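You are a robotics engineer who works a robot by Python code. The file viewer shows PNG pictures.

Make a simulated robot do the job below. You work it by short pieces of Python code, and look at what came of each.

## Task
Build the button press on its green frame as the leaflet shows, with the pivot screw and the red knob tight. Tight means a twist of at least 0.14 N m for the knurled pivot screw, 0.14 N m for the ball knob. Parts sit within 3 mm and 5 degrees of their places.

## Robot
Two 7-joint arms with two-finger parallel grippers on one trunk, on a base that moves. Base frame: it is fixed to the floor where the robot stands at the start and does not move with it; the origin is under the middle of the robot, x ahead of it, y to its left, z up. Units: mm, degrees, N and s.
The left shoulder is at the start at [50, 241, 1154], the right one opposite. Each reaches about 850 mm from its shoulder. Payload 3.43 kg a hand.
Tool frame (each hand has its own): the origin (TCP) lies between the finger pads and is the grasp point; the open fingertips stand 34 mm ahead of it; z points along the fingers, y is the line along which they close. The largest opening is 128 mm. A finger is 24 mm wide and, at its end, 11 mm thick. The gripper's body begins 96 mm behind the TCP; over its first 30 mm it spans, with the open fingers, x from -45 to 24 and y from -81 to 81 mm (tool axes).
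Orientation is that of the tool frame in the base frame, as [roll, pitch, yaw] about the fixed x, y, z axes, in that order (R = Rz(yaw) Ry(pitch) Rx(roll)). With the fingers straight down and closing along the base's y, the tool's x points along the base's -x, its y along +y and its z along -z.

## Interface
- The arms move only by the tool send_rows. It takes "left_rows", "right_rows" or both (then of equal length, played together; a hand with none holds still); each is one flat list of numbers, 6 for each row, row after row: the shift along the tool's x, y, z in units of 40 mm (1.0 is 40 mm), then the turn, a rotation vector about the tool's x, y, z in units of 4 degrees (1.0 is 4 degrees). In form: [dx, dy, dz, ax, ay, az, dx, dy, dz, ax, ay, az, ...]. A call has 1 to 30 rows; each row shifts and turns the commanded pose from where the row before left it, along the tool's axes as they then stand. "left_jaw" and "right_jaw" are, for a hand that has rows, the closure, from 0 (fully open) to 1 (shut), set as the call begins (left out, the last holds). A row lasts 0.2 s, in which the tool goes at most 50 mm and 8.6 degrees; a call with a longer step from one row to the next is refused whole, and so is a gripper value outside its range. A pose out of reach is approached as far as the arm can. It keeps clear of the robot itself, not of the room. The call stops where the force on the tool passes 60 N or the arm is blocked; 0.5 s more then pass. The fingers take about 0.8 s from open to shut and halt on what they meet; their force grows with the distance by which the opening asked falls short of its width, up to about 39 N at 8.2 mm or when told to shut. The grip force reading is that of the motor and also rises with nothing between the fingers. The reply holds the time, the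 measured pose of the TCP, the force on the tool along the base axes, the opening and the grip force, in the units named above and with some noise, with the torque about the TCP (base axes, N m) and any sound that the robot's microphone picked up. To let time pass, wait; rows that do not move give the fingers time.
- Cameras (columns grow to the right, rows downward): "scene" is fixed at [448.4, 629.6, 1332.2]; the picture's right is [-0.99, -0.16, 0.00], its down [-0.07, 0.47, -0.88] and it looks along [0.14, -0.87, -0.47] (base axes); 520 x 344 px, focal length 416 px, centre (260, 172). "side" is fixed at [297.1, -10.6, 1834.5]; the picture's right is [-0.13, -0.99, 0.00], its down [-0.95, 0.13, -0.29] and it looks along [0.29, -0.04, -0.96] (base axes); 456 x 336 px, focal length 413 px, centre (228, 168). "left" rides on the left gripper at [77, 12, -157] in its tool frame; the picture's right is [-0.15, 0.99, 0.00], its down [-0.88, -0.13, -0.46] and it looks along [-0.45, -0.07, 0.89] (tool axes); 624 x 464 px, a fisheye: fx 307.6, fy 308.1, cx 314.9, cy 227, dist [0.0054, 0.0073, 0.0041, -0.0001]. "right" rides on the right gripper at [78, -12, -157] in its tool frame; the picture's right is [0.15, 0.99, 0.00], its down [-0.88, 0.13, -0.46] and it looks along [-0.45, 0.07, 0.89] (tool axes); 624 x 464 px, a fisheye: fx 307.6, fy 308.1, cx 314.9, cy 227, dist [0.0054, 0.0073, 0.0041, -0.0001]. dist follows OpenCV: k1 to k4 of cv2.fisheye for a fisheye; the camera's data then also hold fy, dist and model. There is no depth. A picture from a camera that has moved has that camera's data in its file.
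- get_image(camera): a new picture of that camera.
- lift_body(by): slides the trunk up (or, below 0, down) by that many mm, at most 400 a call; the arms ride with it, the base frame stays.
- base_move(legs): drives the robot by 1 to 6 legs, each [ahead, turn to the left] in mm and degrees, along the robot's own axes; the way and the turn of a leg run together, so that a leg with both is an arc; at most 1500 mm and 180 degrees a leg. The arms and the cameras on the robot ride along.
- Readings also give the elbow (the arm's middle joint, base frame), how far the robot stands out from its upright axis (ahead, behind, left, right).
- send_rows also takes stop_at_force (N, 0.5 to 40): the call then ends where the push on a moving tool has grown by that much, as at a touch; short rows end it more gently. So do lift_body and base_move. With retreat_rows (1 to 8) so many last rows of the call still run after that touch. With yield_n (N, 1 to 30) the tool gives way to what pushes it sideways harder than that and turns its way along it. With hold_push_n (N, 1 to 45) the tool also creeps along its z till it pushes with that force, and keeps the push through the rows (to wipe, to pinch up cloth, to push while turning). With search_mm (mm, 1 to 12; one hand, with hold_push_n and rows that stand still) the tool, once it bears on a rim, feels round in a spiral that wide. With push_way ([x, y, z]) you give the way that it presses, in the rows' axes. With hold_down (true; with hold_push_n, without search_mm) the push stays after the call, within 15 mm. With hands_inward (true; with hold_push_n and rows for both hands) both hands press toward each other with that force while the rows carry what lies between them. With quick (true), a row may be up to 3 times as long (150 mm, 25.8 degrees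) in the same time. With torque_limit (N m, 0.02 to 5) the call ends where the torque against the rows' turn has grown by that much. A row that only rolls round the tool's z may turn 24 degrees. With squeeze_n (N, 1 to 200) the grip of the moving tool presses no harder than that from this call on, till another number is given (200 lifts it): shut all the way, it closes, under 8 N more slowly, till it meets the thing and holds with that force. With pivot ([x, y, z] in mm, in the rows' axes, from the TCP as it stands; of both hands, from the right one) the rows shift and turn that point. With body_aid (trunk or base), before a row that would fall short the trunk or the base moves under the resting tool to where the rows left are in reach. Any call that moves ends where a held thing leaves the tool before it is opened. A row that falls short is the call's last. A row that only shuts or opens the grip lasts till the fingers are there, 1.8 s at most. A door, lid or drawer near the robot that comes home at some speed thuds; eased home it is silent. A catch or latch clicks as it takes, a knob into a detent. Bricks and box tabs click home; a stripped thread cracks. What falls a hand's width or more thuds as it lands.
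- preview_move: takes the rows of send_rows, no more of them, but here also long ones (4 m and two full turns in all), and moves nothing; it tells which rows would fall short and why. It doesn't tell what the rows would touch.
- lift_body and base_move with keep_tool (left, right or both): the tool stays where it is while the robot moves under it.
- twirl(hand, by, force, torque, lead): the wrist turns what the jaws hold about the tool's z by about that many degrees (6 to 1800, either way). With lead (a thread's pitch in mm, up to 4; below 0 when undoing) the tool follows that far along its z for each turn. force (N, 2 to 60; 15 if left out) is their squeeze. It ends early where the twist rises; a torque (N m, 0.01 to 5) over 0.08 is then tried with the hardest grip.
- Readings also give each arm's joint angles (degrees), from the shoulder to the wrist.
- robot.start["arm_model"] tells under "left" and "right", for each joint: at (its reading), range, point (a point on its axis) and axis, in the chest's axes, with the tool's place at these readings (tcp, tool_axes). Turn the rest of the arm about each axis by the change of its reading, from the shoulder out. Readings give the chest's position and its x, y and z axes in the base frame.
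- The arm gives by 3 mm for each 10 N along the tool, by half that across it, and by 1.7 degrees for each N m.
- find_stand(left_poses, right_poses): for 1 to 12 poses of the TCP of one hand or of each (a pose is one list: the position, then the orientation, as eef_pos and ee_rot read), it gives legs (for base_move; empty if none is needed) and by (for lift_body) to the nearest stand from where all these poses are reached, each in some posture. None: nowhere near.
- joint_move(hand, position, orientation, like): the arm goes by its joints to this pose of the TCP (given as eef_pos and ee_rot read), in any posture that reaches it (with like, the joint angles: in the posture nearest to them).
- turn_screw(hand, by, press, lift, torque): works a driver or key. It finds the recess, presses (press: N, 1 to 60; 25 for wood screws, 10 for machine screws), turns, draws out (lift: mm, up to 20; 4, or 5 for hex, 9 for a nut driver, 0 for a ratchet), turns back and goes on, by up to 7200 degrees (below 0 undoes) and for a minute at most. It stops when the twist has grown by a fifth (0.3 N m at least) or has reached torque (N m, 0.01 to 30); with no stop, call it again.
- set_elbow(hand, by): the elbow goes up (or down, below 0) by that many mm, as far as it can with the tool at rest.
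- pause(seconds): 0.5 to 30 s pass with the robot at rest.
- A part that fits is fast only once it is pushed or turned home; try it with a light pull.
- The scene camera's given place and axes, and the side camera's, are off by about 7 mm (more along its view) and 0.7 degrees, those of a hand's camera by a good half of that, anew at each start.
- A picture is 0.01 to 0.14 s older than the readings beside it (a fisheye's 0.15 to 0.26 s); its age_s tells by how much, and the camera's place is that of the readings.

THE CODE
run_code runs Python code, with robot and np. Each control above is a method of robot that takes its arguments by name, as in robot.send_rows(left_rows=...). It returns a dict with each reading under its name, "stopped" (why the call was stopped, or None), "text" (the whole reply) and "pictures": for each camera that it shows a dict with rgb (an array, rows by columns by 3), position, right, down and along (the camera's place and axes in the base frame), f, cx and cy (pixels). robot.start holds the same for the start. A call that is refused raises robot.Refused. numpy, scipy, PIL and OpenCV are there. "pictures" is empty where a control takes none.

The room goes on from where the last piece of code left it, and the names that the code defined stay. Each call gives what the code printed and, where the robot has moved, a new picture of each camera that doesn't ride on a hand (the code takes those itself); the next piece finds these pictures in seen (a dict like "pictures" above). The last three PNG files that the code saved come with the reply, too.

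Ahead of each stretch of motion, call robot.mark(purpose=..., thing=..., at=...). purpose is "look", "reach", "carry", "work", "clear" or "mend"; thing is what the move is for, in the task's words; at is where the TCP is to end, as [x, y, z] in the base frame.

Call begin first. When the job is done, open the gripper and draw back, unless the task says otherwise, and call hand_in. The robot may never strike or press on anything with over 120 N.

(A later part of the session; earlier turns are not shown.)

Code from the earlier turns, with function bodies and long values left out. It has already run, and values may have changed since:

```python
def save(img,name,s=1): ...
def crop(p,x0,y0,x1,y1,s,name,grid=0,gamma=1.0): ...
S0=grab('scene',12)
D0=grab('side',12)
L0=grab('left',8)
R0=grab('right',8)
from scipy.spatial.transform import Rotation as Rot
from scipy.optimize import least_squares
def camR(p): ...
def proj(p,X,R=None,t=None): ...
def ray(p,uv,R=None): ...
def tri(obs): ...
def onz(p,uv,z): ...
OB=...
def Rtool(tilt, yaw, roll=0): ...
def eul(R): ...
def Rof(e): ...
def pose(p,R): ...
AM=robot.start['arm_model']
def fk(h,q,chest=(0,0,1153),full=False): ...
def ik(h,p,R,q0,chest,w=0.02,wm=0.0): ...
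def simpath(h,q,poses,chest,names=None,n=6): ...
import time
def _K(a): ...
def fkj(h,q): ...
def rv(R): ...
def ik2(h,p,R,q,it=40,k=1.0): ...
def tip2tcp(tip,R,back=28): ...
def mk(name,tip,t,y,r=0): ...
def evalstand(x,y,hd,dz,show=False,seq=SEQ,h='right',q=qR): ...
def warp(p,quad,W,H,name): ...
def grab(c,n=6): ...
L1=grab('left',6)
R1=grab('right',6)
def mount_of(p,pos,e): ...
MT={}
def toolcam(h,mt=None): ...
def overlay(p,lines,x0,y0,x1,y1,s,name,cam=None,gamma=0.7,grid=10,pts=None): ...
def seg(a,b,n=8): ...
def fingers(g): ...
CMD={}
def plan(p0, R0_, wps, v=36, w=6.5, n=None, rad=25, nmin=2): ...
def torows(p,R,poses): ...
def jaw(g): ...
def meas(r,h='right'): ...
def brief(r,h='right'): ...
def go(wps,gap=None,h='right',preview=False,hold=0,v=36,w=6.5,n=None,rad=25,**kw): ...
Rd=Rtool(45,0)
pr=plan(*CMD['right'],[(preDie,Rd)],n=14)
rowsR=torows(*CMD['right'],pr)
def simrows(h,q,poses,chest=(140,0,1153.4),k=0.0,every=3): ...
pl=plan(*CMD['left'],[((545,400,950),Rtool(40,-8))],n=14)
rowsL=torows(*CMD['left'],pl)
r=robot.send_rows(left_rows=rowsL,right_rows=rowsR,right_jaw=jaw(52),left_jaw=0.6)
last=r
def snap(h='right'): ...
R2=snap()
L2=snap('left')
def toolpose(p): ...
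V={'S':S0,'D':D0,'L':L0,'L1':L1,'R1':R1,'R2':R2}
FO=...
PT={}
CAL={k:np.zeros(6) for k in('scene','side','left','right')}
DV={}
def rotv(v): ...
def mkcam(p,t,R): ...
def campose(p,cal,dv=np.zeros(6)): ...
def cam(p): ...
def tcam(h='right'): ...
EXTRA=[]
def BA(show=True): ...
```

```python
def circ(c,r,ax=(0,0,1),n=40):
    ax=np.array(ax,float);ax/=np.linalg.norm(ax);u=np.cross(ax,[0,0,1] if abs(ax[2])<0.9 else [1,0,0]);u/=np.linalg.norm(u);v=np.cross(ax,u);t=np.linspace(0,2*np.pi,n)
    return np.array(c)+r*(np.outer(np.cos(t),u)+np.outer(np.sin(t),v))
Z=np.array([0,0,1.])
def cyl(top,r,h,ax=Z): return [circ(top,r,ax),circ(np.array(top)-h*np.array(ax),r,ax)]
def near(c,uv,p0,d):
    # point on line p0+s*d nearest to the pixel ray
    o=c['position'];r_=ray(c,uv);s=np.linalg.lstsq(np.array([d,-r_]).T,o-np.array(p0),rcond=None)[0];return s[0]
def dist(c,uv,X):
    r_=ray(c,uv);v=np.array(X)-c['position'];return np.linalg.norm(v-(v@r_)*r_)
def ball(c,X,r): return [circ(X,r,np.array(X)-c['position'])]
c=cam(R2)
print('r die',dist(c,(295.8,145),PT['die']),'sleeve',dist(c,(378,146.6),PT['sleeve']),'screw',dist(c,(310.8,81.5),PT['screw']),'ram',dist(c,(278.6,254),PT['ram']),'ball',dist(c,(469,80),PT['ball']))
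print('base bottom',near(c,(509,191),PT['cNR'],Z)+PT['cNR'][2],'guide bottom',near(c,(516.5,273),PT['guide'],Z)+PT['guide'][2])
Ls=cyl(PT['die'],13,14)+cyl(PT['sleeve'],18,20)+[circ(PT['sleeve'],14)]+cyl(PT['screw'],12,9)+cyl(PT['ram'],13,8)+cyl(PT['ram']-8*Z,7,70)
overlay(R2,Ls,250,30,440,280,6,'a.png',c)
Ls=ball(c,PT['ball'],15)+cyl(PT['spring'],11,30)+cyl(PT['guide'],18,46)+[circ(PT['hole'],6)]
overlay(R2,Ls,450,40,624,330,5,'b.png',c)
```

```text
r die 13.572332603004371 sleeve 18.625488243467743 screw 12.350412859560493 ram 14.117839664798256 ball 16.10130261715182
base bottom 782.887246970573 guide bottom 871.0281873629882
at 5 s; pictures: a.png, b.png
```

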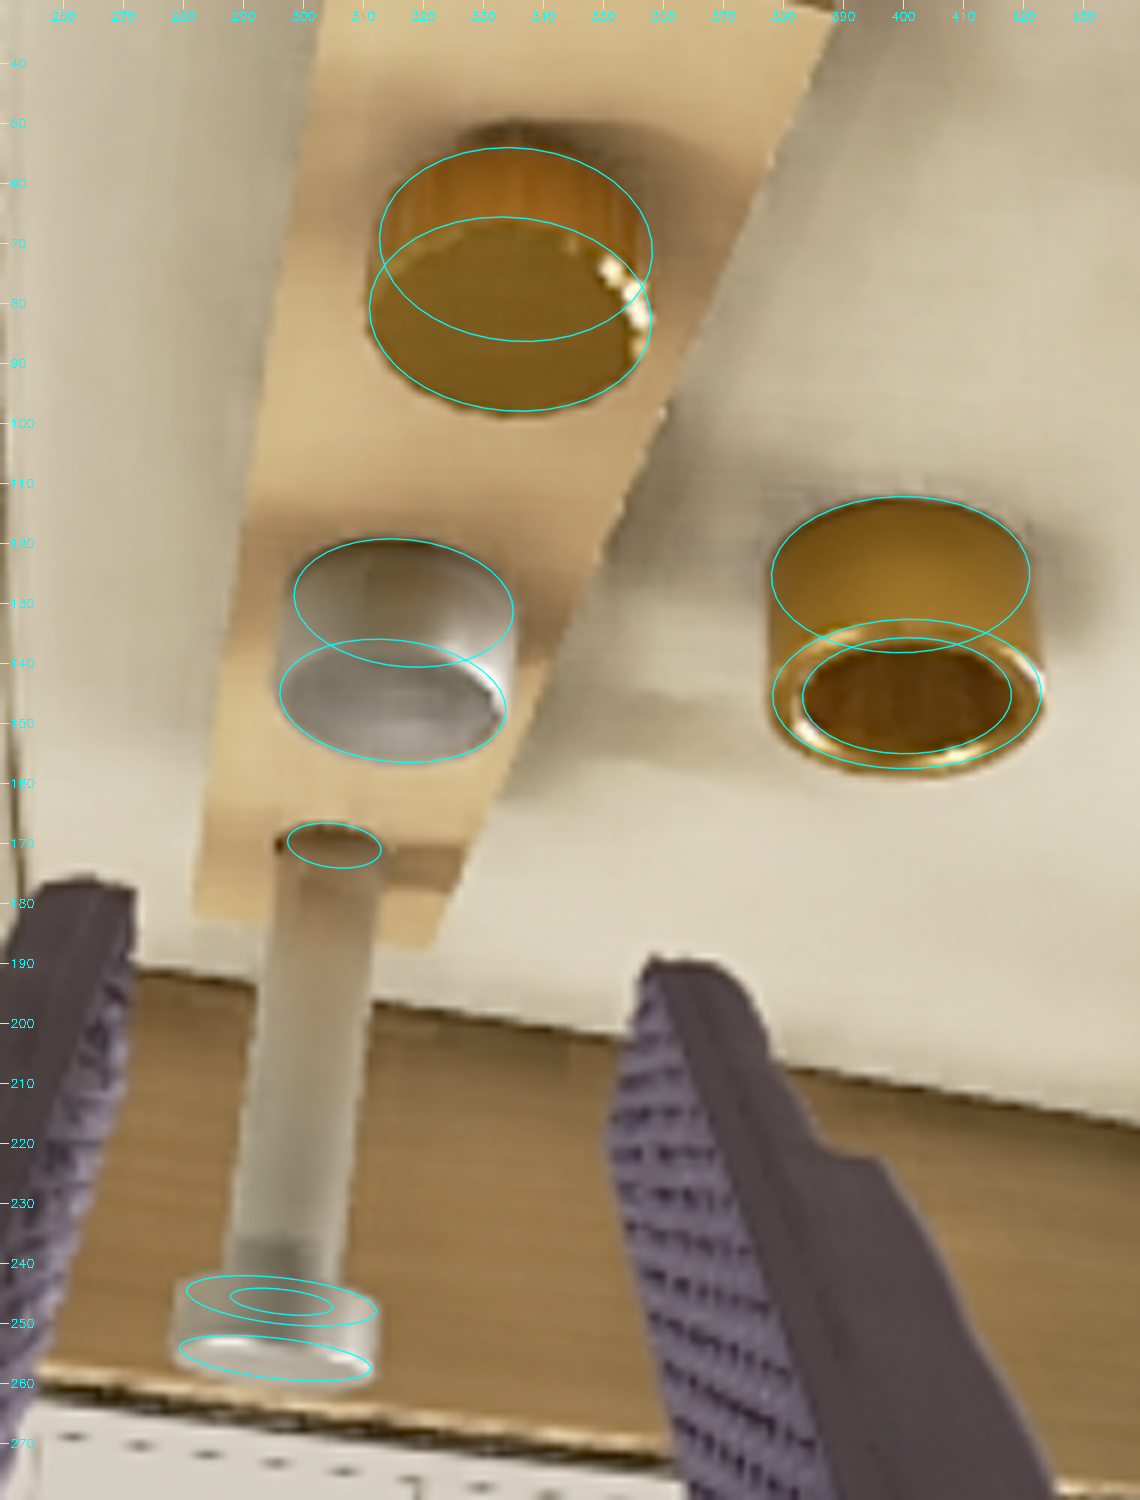

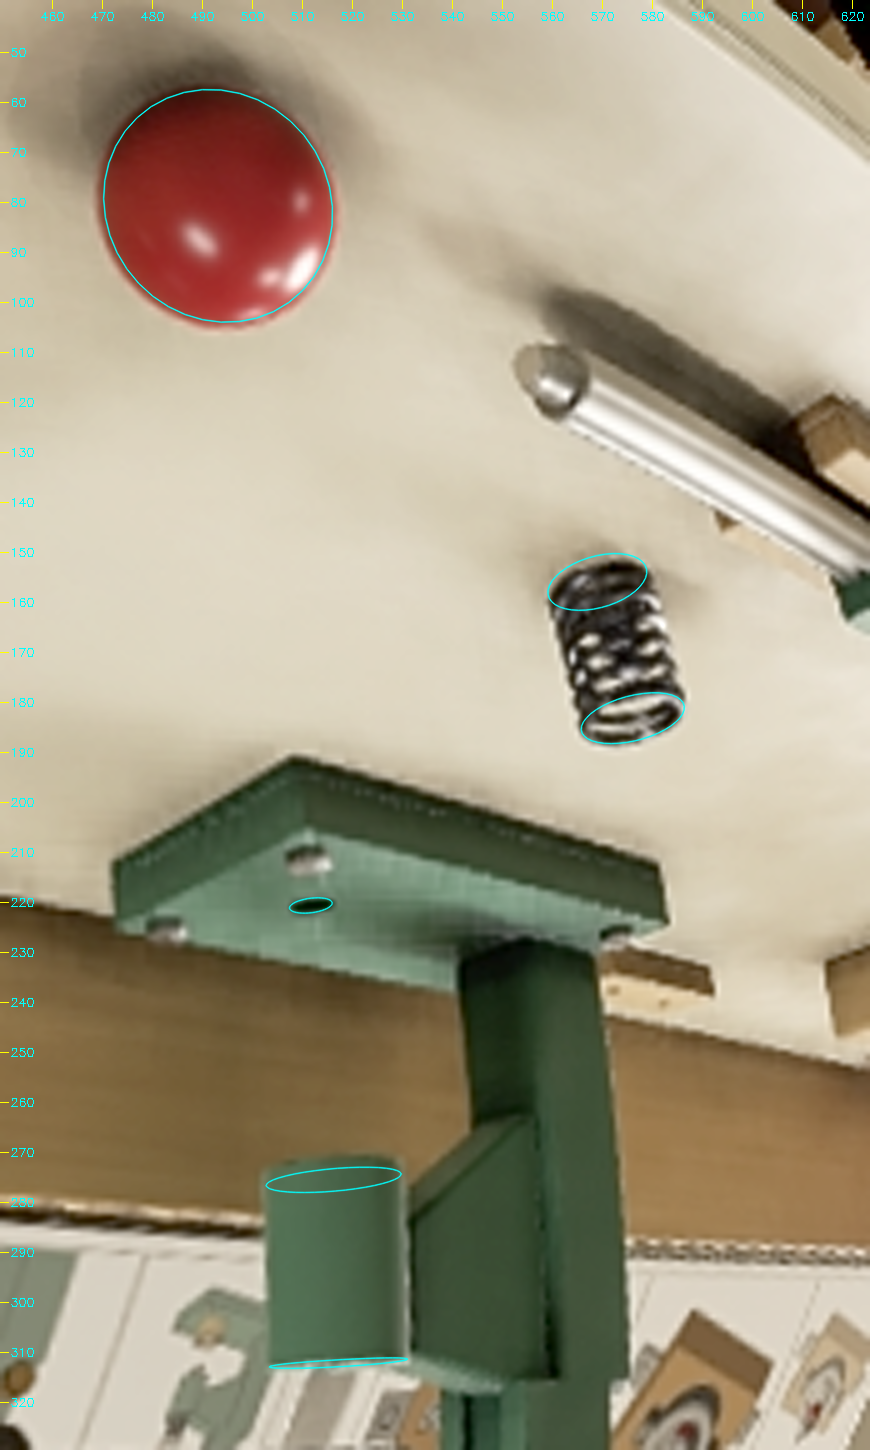

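```python
def truep(key):
    p=V[key];dv=DV.get(key,np.zeros(6));return p['tp'][0]+dv[:3],rotv(dv[3:])@p['tp'][1]
print(truep('R2')[0]-CMD['right'][0])
def corner2tcp(cn,R): return np.array(cn,float)-34*R[:,2]-12*R[:,0]
gDie=corner2tcp([597.4,-227.3,813.6],Rd)-[0.5,-0.2,0.2];print(gDie)
r=go([(gDie,Rd)],v=18,gap=44)
time.sleep(0.3);R3=snap();c=cam(R3)
overlay(R3,cyl(PT['die'],13.8,14.5)+cyl(PT['sleeve'],18.5,20)+cyl(PT['screw'],12.3,9)+cyl(PT['ram'],14,8),230,90,450,330,5,'a.png',c)
S3=grab('scene');crop(S3,200,130,330,230,9,'b.png',10,0.8)
```

```text
[ 0.5  -0.17  0.2 ]
[ 581.34 -227.1   845.93]
right t 6.1 stop None pos [ 580.9 -227.   847.3] meas-cmd [-0.44  0.1   1.37] [ 0.28 -0.2  -0.02] F [0.3, 0.2, 0.1] T [0.03, -0.06, 0.02] gap 44.4 grip 0.0 q [16.0, 52.8, -43.1, 136.2, 10.3, -78.8, 61.6] chest [139.9, -0.5, 1152.0]
{"right joints allow a turn about the tool's z of": [160.0, -290.0]}
at 6 s; pictures: scene, side, a.png, b.png
```

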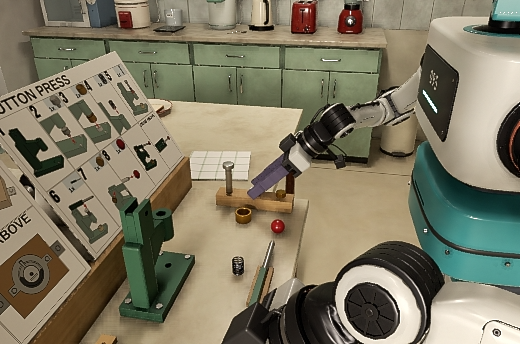

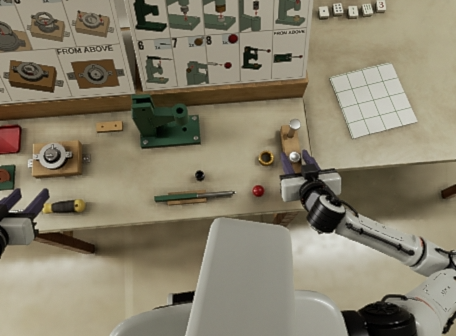

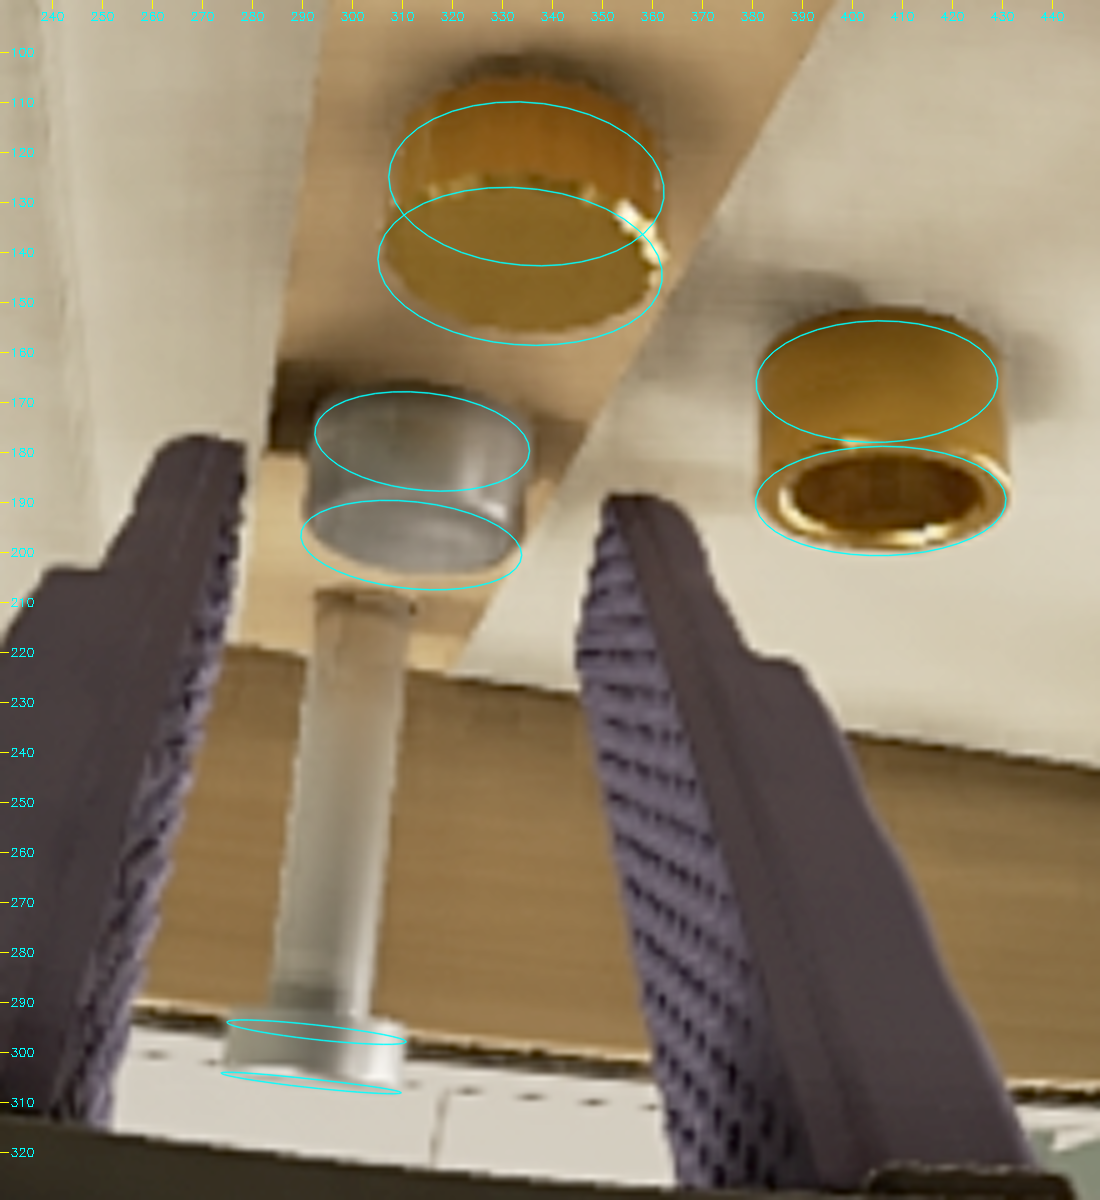

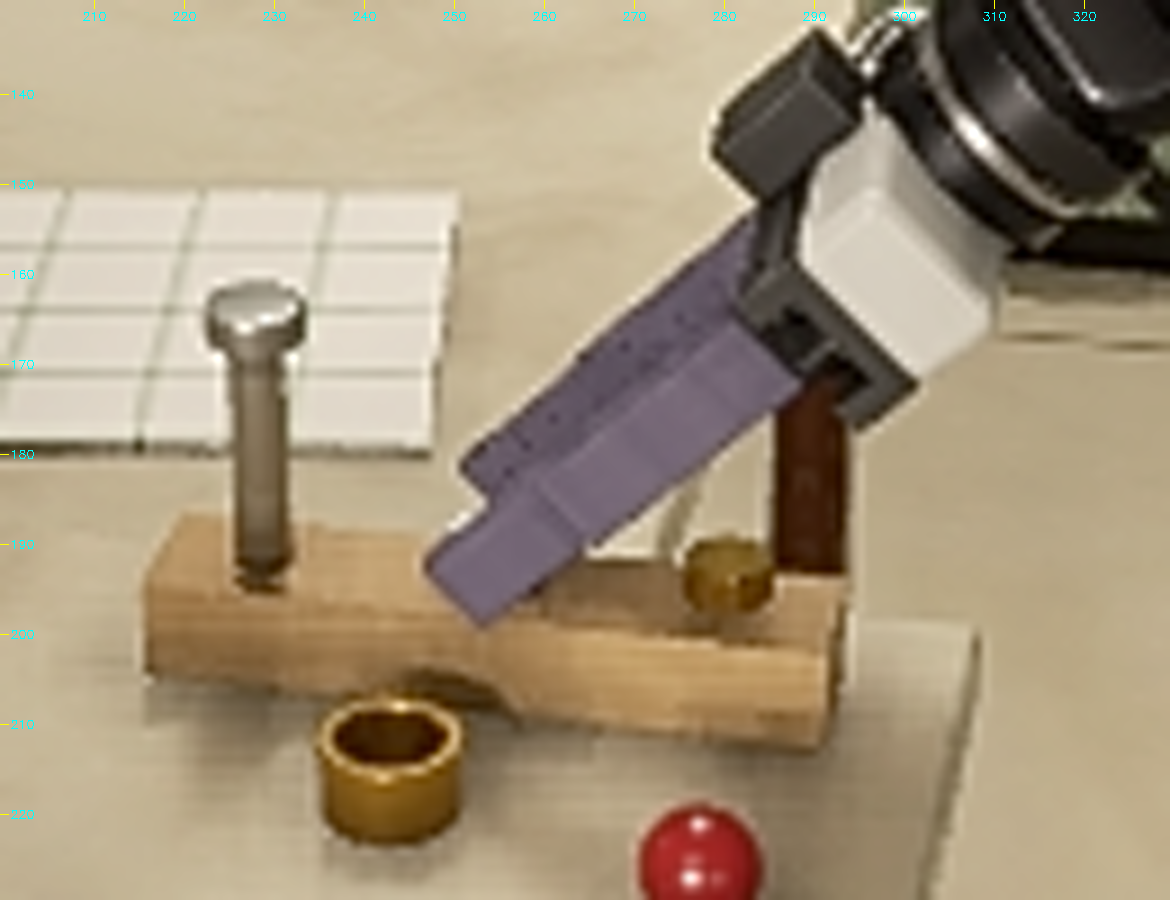

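```python
def fkp(rd,h='right'): return fk(h,rd[h+'_joint angles'],np.array(rd['chest position']))
for p in(R2,R3):
    h='right';Rc=camR(p)@MT[h][1].T; pc=p['position']-Rc@MT[h][0]
    print('cam',pc-p['cmd'][0],'rd',meas(p['rd'])[0]-p['cmd'][0],'fk',fk(h,p['rd']['right_joint angles'],np.array([139.9,-0.5,1152.0]))[0]-p['cmd'][0],p['age_s'])
V['R3']=R3;OB['R3']=dict(screw=(334,140.4),die=(312.3,195.9),sleeve=(406.3,188.2),ram=(292,304.8))
FO[5]=(44.4,1,12,(351.3,188.7));FO.append((44.4,-1,12,(278.7,178.2)))
BA()
pt,Rt=truep('R3');print(pt-CMD['right'][0])
cs=cam(S0)
for X in([12,33.5,34],[-12,33.5,34]): print(proj(cs,pt+Rt@np.array(X)))
```

```text
cam [-0.04  0.28  1.05] rd [ 0.9 -0.1  0.1] fk [ 0.43 -0.91 -0.7 ] 0.18
cam [-0.25  1.09  0.28] rd [-0.44  0.1   1.37] fk [-0.05  0.05 -0.74] 0.198
scene [-4.07  6.36  4.25  0.24 -0.18 -0.  ] [2.85 2.96 2.5  0.15 0.17 0.19]
side [-1.67 -0.11  0.68 -0.35  0.17  0.09] [3.48 3.52 2.82 0.2  0.19 0.14]
left [-0.38  1.54 -2.61 -0.13 -0.24  0.04] [1.59 1.59 1.49 0.16 0.15 0.12]
right [-3.55  1.34  6.52  0.02  0.12  0.33] [0.54 0.42 1.37 0.16 0.11 0.11]
finger offset 1.418551007271307
hole [721.21  45.72 800.17] [1.5  0.99 1.07]
guide [721.23  45.74 919.46] [1.48 1.   0.95]
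bNR [690.77  18.51 803.51] [1.53 0.96 1.05]
bNL [697.19 151.77 804.22] [1.6  1.25 1.18]
bFR [747.53  15.73 803.11] [1.69 1.12 1.12]
piv [709.46 122.99 972.35] [1.44 1.19 1.  ]
ram [ 662.18 -230.81  887.23] [1.45 0.53 0.81]
die [ 598.07 -227.39  823.51] [1.45 0.49 0.96]
screw [ 532.9  -224.07  824.42] [1.29 0.47 1.03]
sleeve [ 612.55 -159.06  800.75] [1.42 0.6  0.96]
ball [ 527.77 -124.65  794.46] [1.32 0.69 1.07]
spring [588.17  20.79 810.19] [1.39 0.94 1.06]
tip [530.47 -64.52 797.76] [1.33 0.8  1.06]
tc [ 468.42 -274.95  777.45] [1.42 1.43 2.  ]
cNR [679.56   8.91 800.36] [1.52 0.94 1.05]
cNL [686.75 165.86 800.6 ] [1.6  1.29 1.22]
fk1 [709.01 106.07 987.3 ] [1.45 1.19 1.02]
fk2 [711.02 146.46 987.35] [1.45 1.26 1.05]
S rms 0.25  []
D rms 0.22  []
L rms 0.23 [ 0.53  0.01  0.06  0.02 -0.05 -0.  ] []
L1 rms 0.24 [-0.5   0.06  0.06 -0.03  0.05 -0.01] []
R1 rms 0.47 [-0.09  0.2  -0.03 -0.01 -0.    0.04] [('spring', [np.float64(1.3), np.float64(0.4)])]
R2 rms 0.27 [-0.24 -0.49 -1.    0.03  0.02 -0.02] [('fk1', [np.float64(-1.0), np.float64(0.2)])]
R3 rms 0.13 [ 0.39  0.12  0.71  0.   -0.01  0.  ] []
F rms 0.49  [(3, [np.float64(-0.6), np.float64(1.0)])]
[0.15 0.71 1.29]
[[252.55 199.81]]
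[[245.45 193.05]]
at 6 s; pictures: none, as the robot has not moved
```

```python
def still(n=1,h='right',gap=None,**kw):
    a={h+'_rows':[0.0]*(6*n)}
    if gap is not None: a[h+'_jaw']=jaw(gap)
    r=robot.send_rows(**a,**kw); brief(r,h); globals()['last']=r; return r
r=still(2,gap=0,squeeze_n=28)
R4=snap();del V['R3'];BA(False);c=cam(R4)
overlay(R4,cyl(PT['die'],13.8,14.5)+cyl(PT['sleeve'],18.5,20)+cyl(PT['screw'],12.3,9)+cyl(PT['ram'],14,8),230,90,450,330,5,'a.png',c)
```

```text
right t 8.1 stop None pos [ 580.9 -227.5  847.1] meas-cmd [-0.44 -0.4   1.17] [ 0.21 -0.2   0.31] F [0.1, 0.2, 0.8] T [-0.01, 0.02, 0.0] gap 26.9 grip 22.3 q [15.9, 53.2, -43.0, 136.2, 10.6, -78.1, 61.4] chest [139.9, -0.5, 1152.0]
{"right joints allow a turn about the tool's z of": [160.0, -290.0]}
at 8 s; pictures: scene, side, a.png
```

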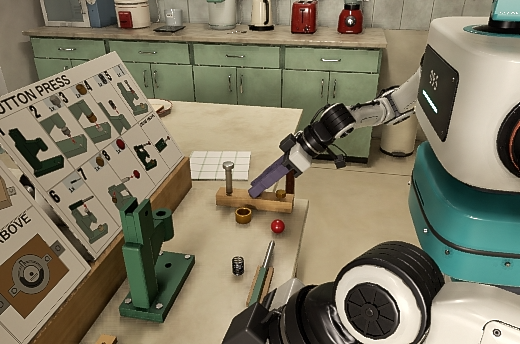

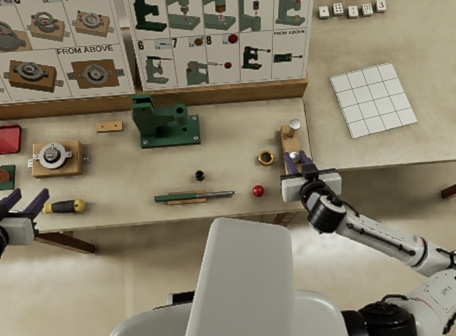

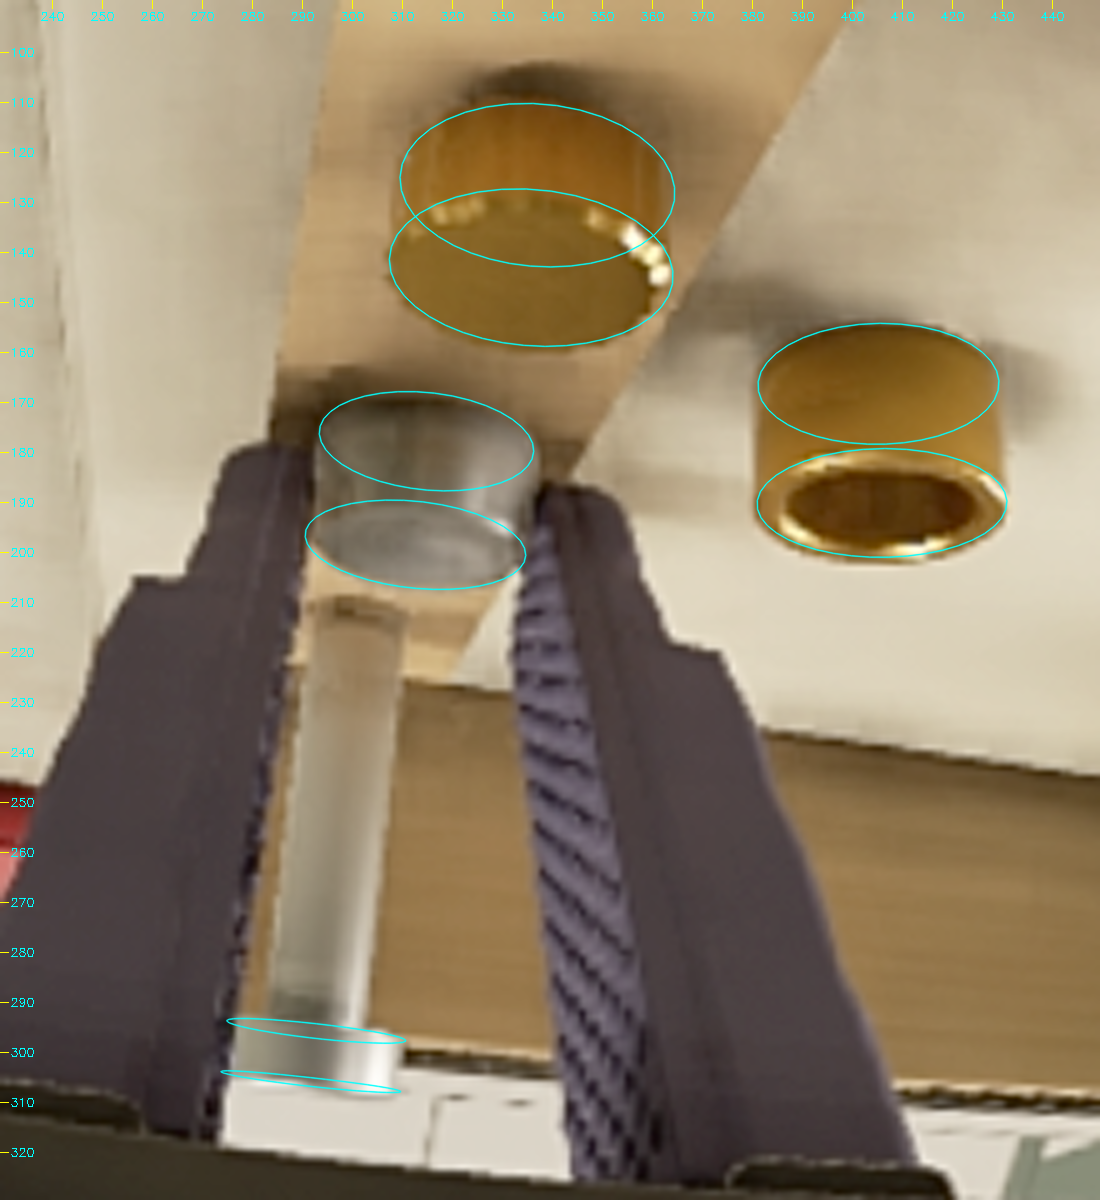

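```python
V['R4']=R4;OB['R4']=dict(screw=(336,143.3),die=(312.8,198.6),sleeve=(406,191),ram=(292,307));BA(False)
pt,Rt=truep('R4');dieT=Rt.T@(PT['die']-pt);print('die top in tool',dieT,'true-cmd',pt-CMD['right'][0],PT['die'],PT['hole'],CAL['right'])
Rp=Rtool(45,15)
def tcp_for(X,R,off): return np.array(X,float)-R@off
p0=CMD['right'][0]
side=np.array([np.sin(np.radians(15)),-np.cos(np.radians(15)),0])
tgt=tcp_for(PT['hole']+side*62+[0,0,14.5+23],Rp,dieT)
wps=[(p0+[0,0,40],Rd),(p0+[8,70,48],Rtool(45,4)),(tgt+[-25,-35,14],Rtool(45,13)),(tgt,Rp)]
print(tgt,go(wps,preview=True,v=30))
robot.mark(purpose='carry',thing='lower die',at=[float(x) for x in tcp_for(PT['hole']+[0,0,14.5],Rp,dieT)])
r=go(wps,v=30,hold=2,rad=20)
R5=snap();c=cam(R5);pt,Rt=R5['tp']
overlay(R5,cyl(pt+Rt@dieT,13.8,14.5)+[circ(PT['hole'],6)]+cyl(PT['guide'],19,49),260,120,500,330,5,'a.png',c,pts=[PT[n] for n in('bNR','bNL','bFR','cNR','cNL')])
```

```text
die top in tool [ 3.94 -0.53 27.29] true-cmd [-0.24  0.09  0.85] [ 597.67 -227.43  824.73] [720.7   45.31 801.33] [-3.48  1.23  6.42  0.    0.15  0.33]
[720.66 -18.33 860.91] every row is in reach
right t 11.0 stop None pos [720.2 -18.4 860.4] meas-cmd [-0.46 -0.07 -0.51] [ 0.09 -0.08  0.07] F [0.1, -0.5, -1.6] T [0.02, -0.01, 0.0] gap 26.9 grip 22.0 q [43.3, 15.0, -55.1, 98.3, 14.0, -76.7, 43.7] chest [139.9, -0.6, 1152.1]
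{"right joints allow a turn about the tool's z of": [120.0, -290.0]}
at 11 s; pictures: scene, side, a.png
```

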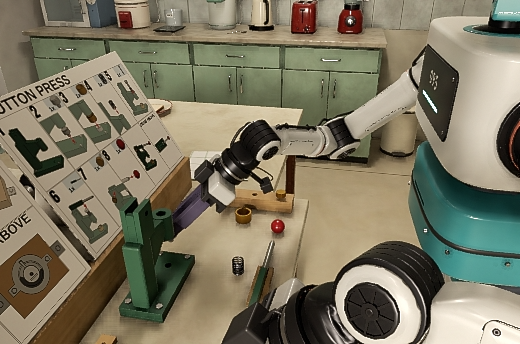

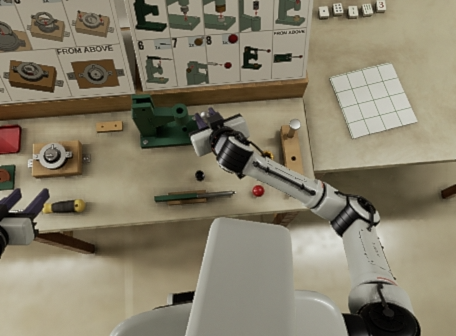

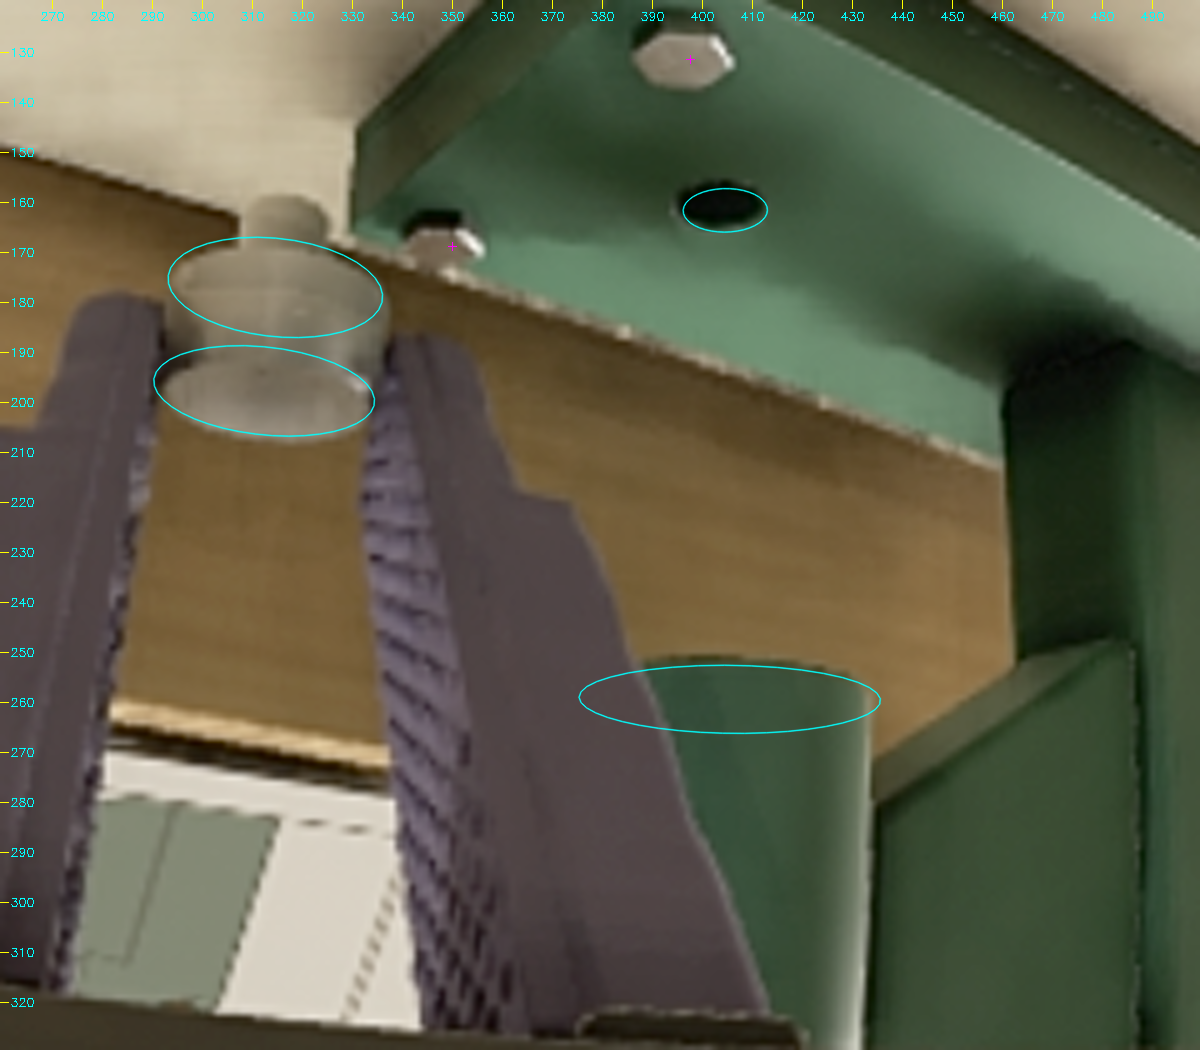

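```python
V['R5']=R5;OB['R5']=dict(hole=(403.5,160.5),bNR=(396,131.7),bFR=(348.3,168.7));BA(False)
pt,Rt=truep('R5');off=pt-CMD['right'][0];print(off,PT['hole'],PT['guide'],np.degrees(Rot.from_matrix(Rt@Rp.T).as_rotvec()))
# die's place in the hand, from this picture
tc=tcam();dieT=dieT+np.array([0,0.53,0]);print(proj(tc,dieT))
dn=Rd.T@(-Z)
for L_ in(9,10,11): print(L_,proj(tc,circ(dieT+dn*(14.5+L_),5.8,dn))[:,1].min())
fw=np.array([np.cos(np.radians(15)),np.sin(np.radians(15)),0])
def at(X): return tcp_for(X,Rp,dieT)-off
H=PT['hole']+[0,0,14.5+13.5]
wps=[(at(H+side*52-fw*10),Rp),(at(H+side*10-fw*14),Rp),(at(H),Rp)]
r=go(wps,v=16,hold=2,rad=10)
R6=snap();c=cam(R6);pt,Rt=R6['tp']
overlay(R6,cyl(pt+Rt@dieT,13.8,14.5)+[circ(PT['hole'],6.3),circ(pt+Rt@dieT-24.5*Z,5.8)],260,120,380,230,9,'a.png',c,pts=[PT[n] for n in('bNR','bNL','bFR','cNR','cNL')])
crop(R6,200,80,480,330,4,'b.png',10,0.6)
```

```text
[-0.28  0.67  0.27] [721.02  44.61 800.67] [721.04  44.65 920.09] [ 0.1  -0.09 -0.04]
[[313.59 198.86]]
9 161.49681530188795
10 160.15659238634612
11 158.82320268354636
right t 12.9 stop None pos [707.3  39.9 851.5] meas-cmd [1.94 0.23 1.01] [ 0.09 -0.08 -0.03] F [-0.8, 0.4, -0.5] T [-0.01, 0.04, 0.03] gap 26.9 grip 22.0 q [43.5, 6.6, -59.2, 93.1, 8.4, -78.0, 47.8] chest [138.9, -1.0, 1154.6]
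{"right joints allow a turn about the tool's z of": [100.0, -300.0]}
at 13 s; pictures: scene, side, a.png, b.png
```

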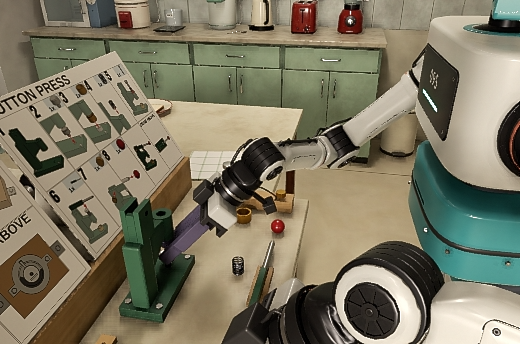

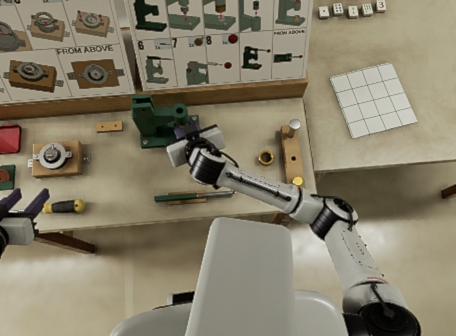

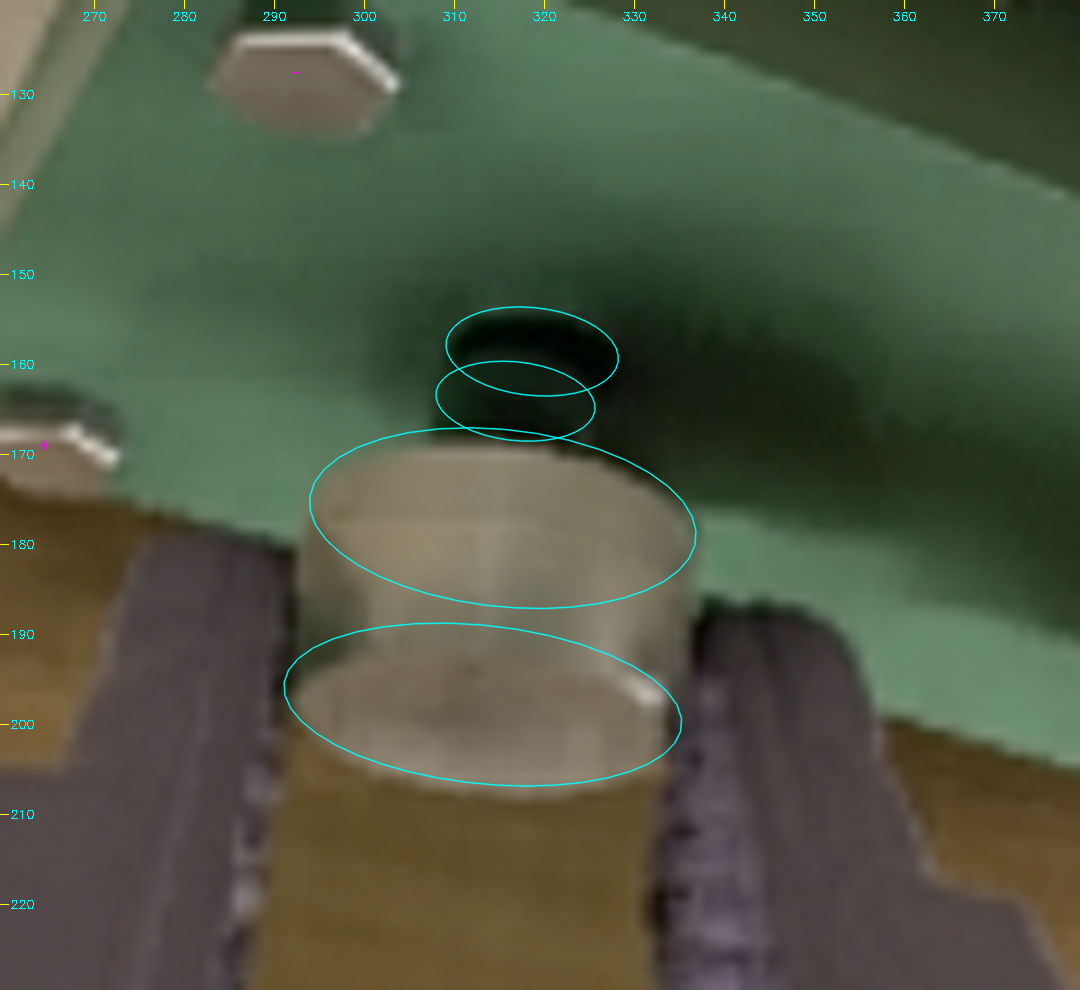

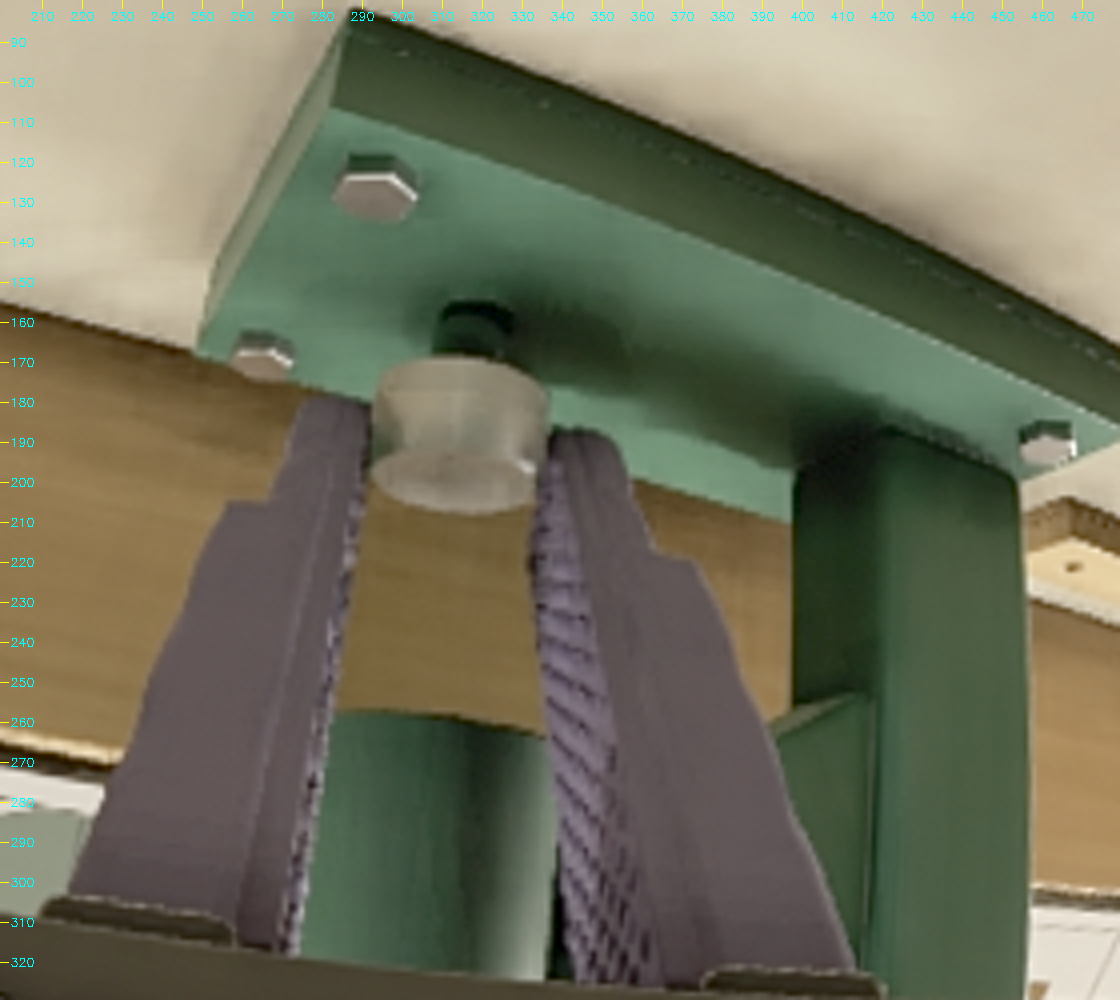

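```python
V['R6']=R6;OB['R6']=dict(hole=(318.6,159.3),bNR=(293.3,128.6),bFR=(264.8,169.5),cNR=(282.5,105.8),bNL=(461.3,190.8));BA(True)
pt,Rt=truep('R6');print('true-cmd',pt-CMD['right'][0],'fk',fk('right',last['right_joint angles'],np.array(last['chest position']))[0]-CMD['right'][0])
p4,R4_=truep('R4');dT=R4_.T@(PT['die']-p4);print(dT,dieT)
dT[1]=0;print('die - hole',pt+Rt@dT-PT['hole'])
```

```text
scene [-3.68  5.94  3.38  0.31 -0.15  0.09] [2.68 2.54 2.3  0.15 0.16 0.17]
side [-1.53  0.09 -0.74 -0.31  0.21  0.17] [3.41 3.51 2.46 0.19 0.19 0.12]
left [-0.82  1.09 -2.09 -0.17 -0.3   0.1 ] [1.54 1.43 1.3  0.16 0.15 0.11]
right [-3.48  1.65  6.29  0.03  0.03  0.34] [0.5  0.37 1.27 0.15 0.09 0.1 ]
finger offset 1.4630238040294268
hole [721.34  44.66 800.52] [1.28 0.65 0.77]
guide [721.36  44.71 919.77] [1.27 0.67 0.76]
bNR [691.17  17.86 804.39] [1.29 0.61 0.82]
bNL [697.88 150.39 803.9 ] [1.3  0.92 0.83]
bFR [747.86  14.46 803.86] [1.44 0.63 0.79]
piv [709.7  121.94 972.49] [1.25 0.88 0.75]
ram [ 661.79 -231.08  888.11] [1.35 0.48 0.72]
die [ 597.92 -227.73  824.41] [1.34 0.46 0.86]
screw [ 533.01 -224.28  824.86] [1.18 0.45 0.93]
sleeve [ 612.59 -159.65  801.62] [1.28 0.51 0.85]
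ball [ 527.97 -125.06  795.09] [1.17 0.57 0.97]
spring [588.51  20.01 810.65] [1.19 0.7  0.94]
tip [530.76 -65.04 798.34] [1.17 0.64 0.96]
tc [ 468.52 -275.01  778.21] [1.32 1.42 1.93]
cNR [679.67   7.92 800.63] [1.3  0.59 0.87]
cNL [687.25 164.71 800.89] [1.33 0.95 0.99]
fk1 [709.22 105.05 987.42] [1.28 0.89 0.78]
fk2 [711.31 145.37 987.42] [1.26 0.93 0.78]
S rms 0.25  []
D rms 0.22  []
L rms 0.25 [ 0.61  0.05  0.02  0.02 -0.05  0.  ] []
L1 rms 0.24 [-0.55 -0.    0.08 -0.04  0.05 -0.02] []
R1 rms 0.51 [-0.05  0.36  0.09  0.02 -0.01  0.03] [('spring', [np.float64(1.3), np.float64(0.4)])]
R2 rms 0.29 [ 0.09 -0.76 -0.53 -0.02 -0.   -0.05] [('fk1', [np.float64(-1.0), np.float64(0.2)])]
R4 rms 0.16 [ 0.3  -0.23 -0.18 -0.    0.02  0.01] []
R5 rms 0.18 [-0.03  0.36  0.24  0.01 -0.   -0.01] []
R6 rms 0.19 [-0.3   0.06  0.21  0.02  0.01  0.01] []
F rms 0.49  [(3, [np.float64(-0.6), np.float64(0.9)])]
true-cmd [0.75 0.31 0.57] fk [ 0.4  -0.64  1.52]
[ 3.86 -0.49 27.5 ] [ 3.94 -0.   27.29]
die - hole [ 0.95 -0.33 28.4 ]
at 13 s; pictures: none, as the robot has not moved
```

```python
p0=CMD['right'][0]+[-0.8,0.3,0]
r=go([(p0+[0,0,-1.5],Rp),(p0+[0,0,-16.5],Rp)],n=6,rad=0,stop_at_force=5)
print(r['text'][:300])
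R7=snap();crop(R7,240,120,400,240,7,'a.png',10,0.6)
```

```text
right t 14.2 stop stopped in row 4 (right hand): the force on the tool changed by as much as was asked; the commanded pose now lies on the row's line, as far along as the tool got pos [704.7  39.8 849.4] meas-cmd [ 0.14 -0.17 15.41] [ 0.03 -0.1  -0.1 ] F [-0.1, 0.2, 1.6] T [-0.02, -0.02, 0.01] gap 26.9 grip 22.1 q [43.0, 6.7, -59.3, 93.2, 8.0, -77.8, 47.9] chest [138.7, -1.0, 1154.6]
{"right joints allow a turn about the tool's z of": [90.0, -300.0], 'stopped in row 4 (right hand)': "the force on the tool changed by as much as was asked; the commanded pose now lies on the row's line, as far along as the tool got"}
time_s: 14.2
left_eef_pos: [545.2, 399.0, 948.6]
left_ee_rot: [179.8, 40.1, 172.0]
left_wrist_force: [-0.7, -0.7, -1.1]
left_ft_torque: [-0.02, 0.0, -0.02]
left_finger_gap: 51.2
left_grip_force: 0.1
left_joint angles: [95.9, 106.4, -100.6, 134.6, -111.8, 50.7, -153.1]
left_elbow: [123.6, 539.4, 1141
at 14 s; pictures: scene, side, a.png
```

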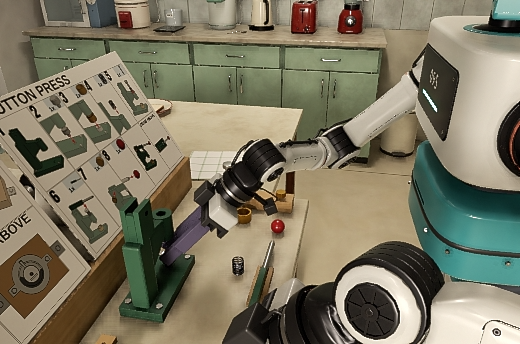

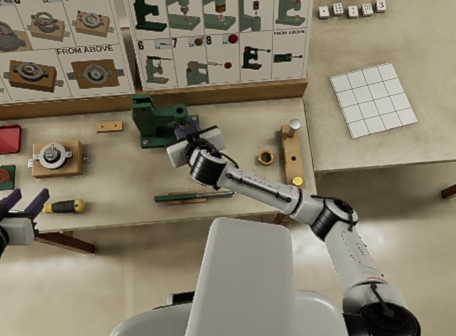

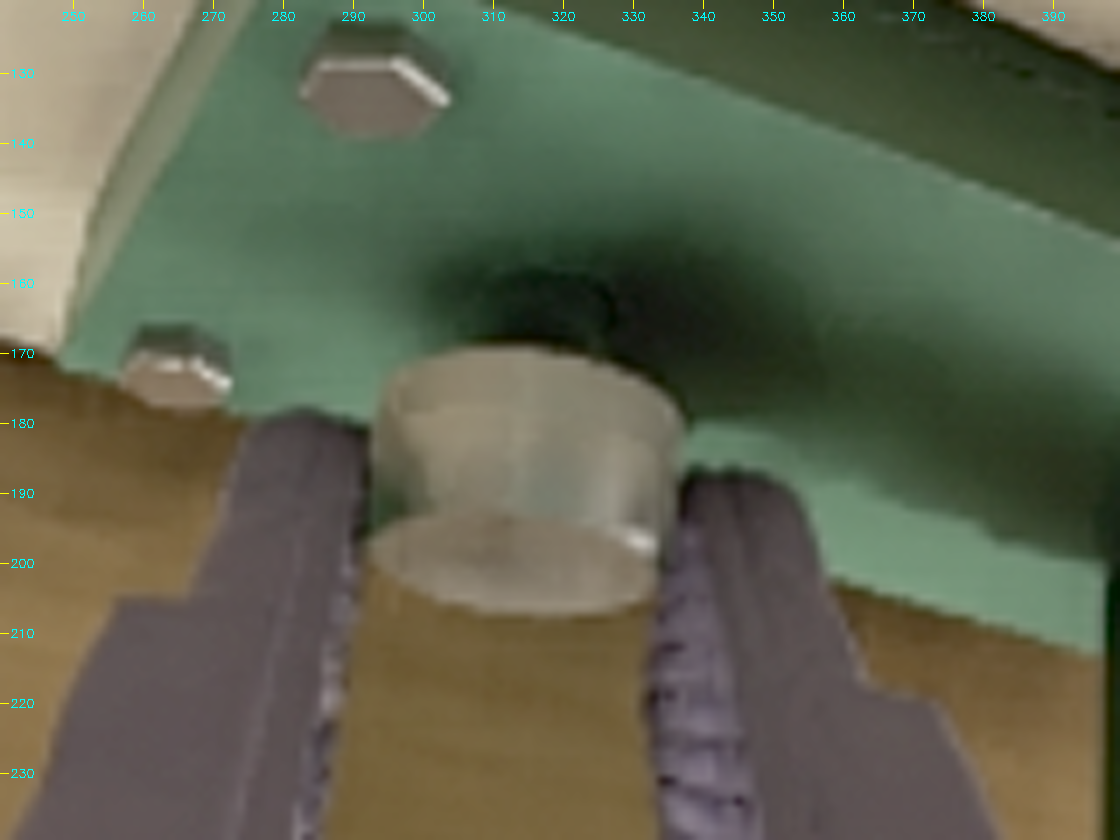

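```python
CMD['right']=(np.array([p0[0],p0[1],848.2]),Rp)
r=go([(CMD['right'][0]+Rp[:,1]*1.1,Rp)],n=1)
pw=[float(x) for x in Rp.T@(-Z)]
r=still(3,hold_push_n=8,search_mm=3,push_way=pw)
R8=snap();crop(R8,240,120,400,240,7,'a.png',10,0.6)
```

```text
right t 14.8 stop None pos [704.2  41.7 849.6] meas-cmd [-0.07  0.66  1.4 ] [ 0.09 -0.08 -0.03] F [0.1, 1.0, 1.2] T [0.0, 0.0, -0.01] gap 26.9 grip 22.1 q [43.0, 6.5, -59.3, 93.2, 7.9, -77.9, 48.0] chest [138.8, -1.0, 1154.6]
{"right joints allow a turn about the tool's z of": [90.0, -300.0]}
right t 31.8 stop None pos [705.   41.2 845.5] meas-cmd [ 0.73  0.16 -2.7 ] [ 0.8  -0.94 -2.13] F [3.3, 6.5, 3.8] T [0.23, -0.27, 0.12] gap 26.9 grip 21.9 q [41.0, 5.2, -58.0, 92.6, 4.3, -77.7, 48.8] chest [138.7, -0.6, 1154.6]
{"right joints allow a turn about the tool's z of": [90.0, -300.0], 'the right tool went since the first touch': [2.0, -0.5, -3.0]}
at 32 s; pictures: scene, side, a.png
```

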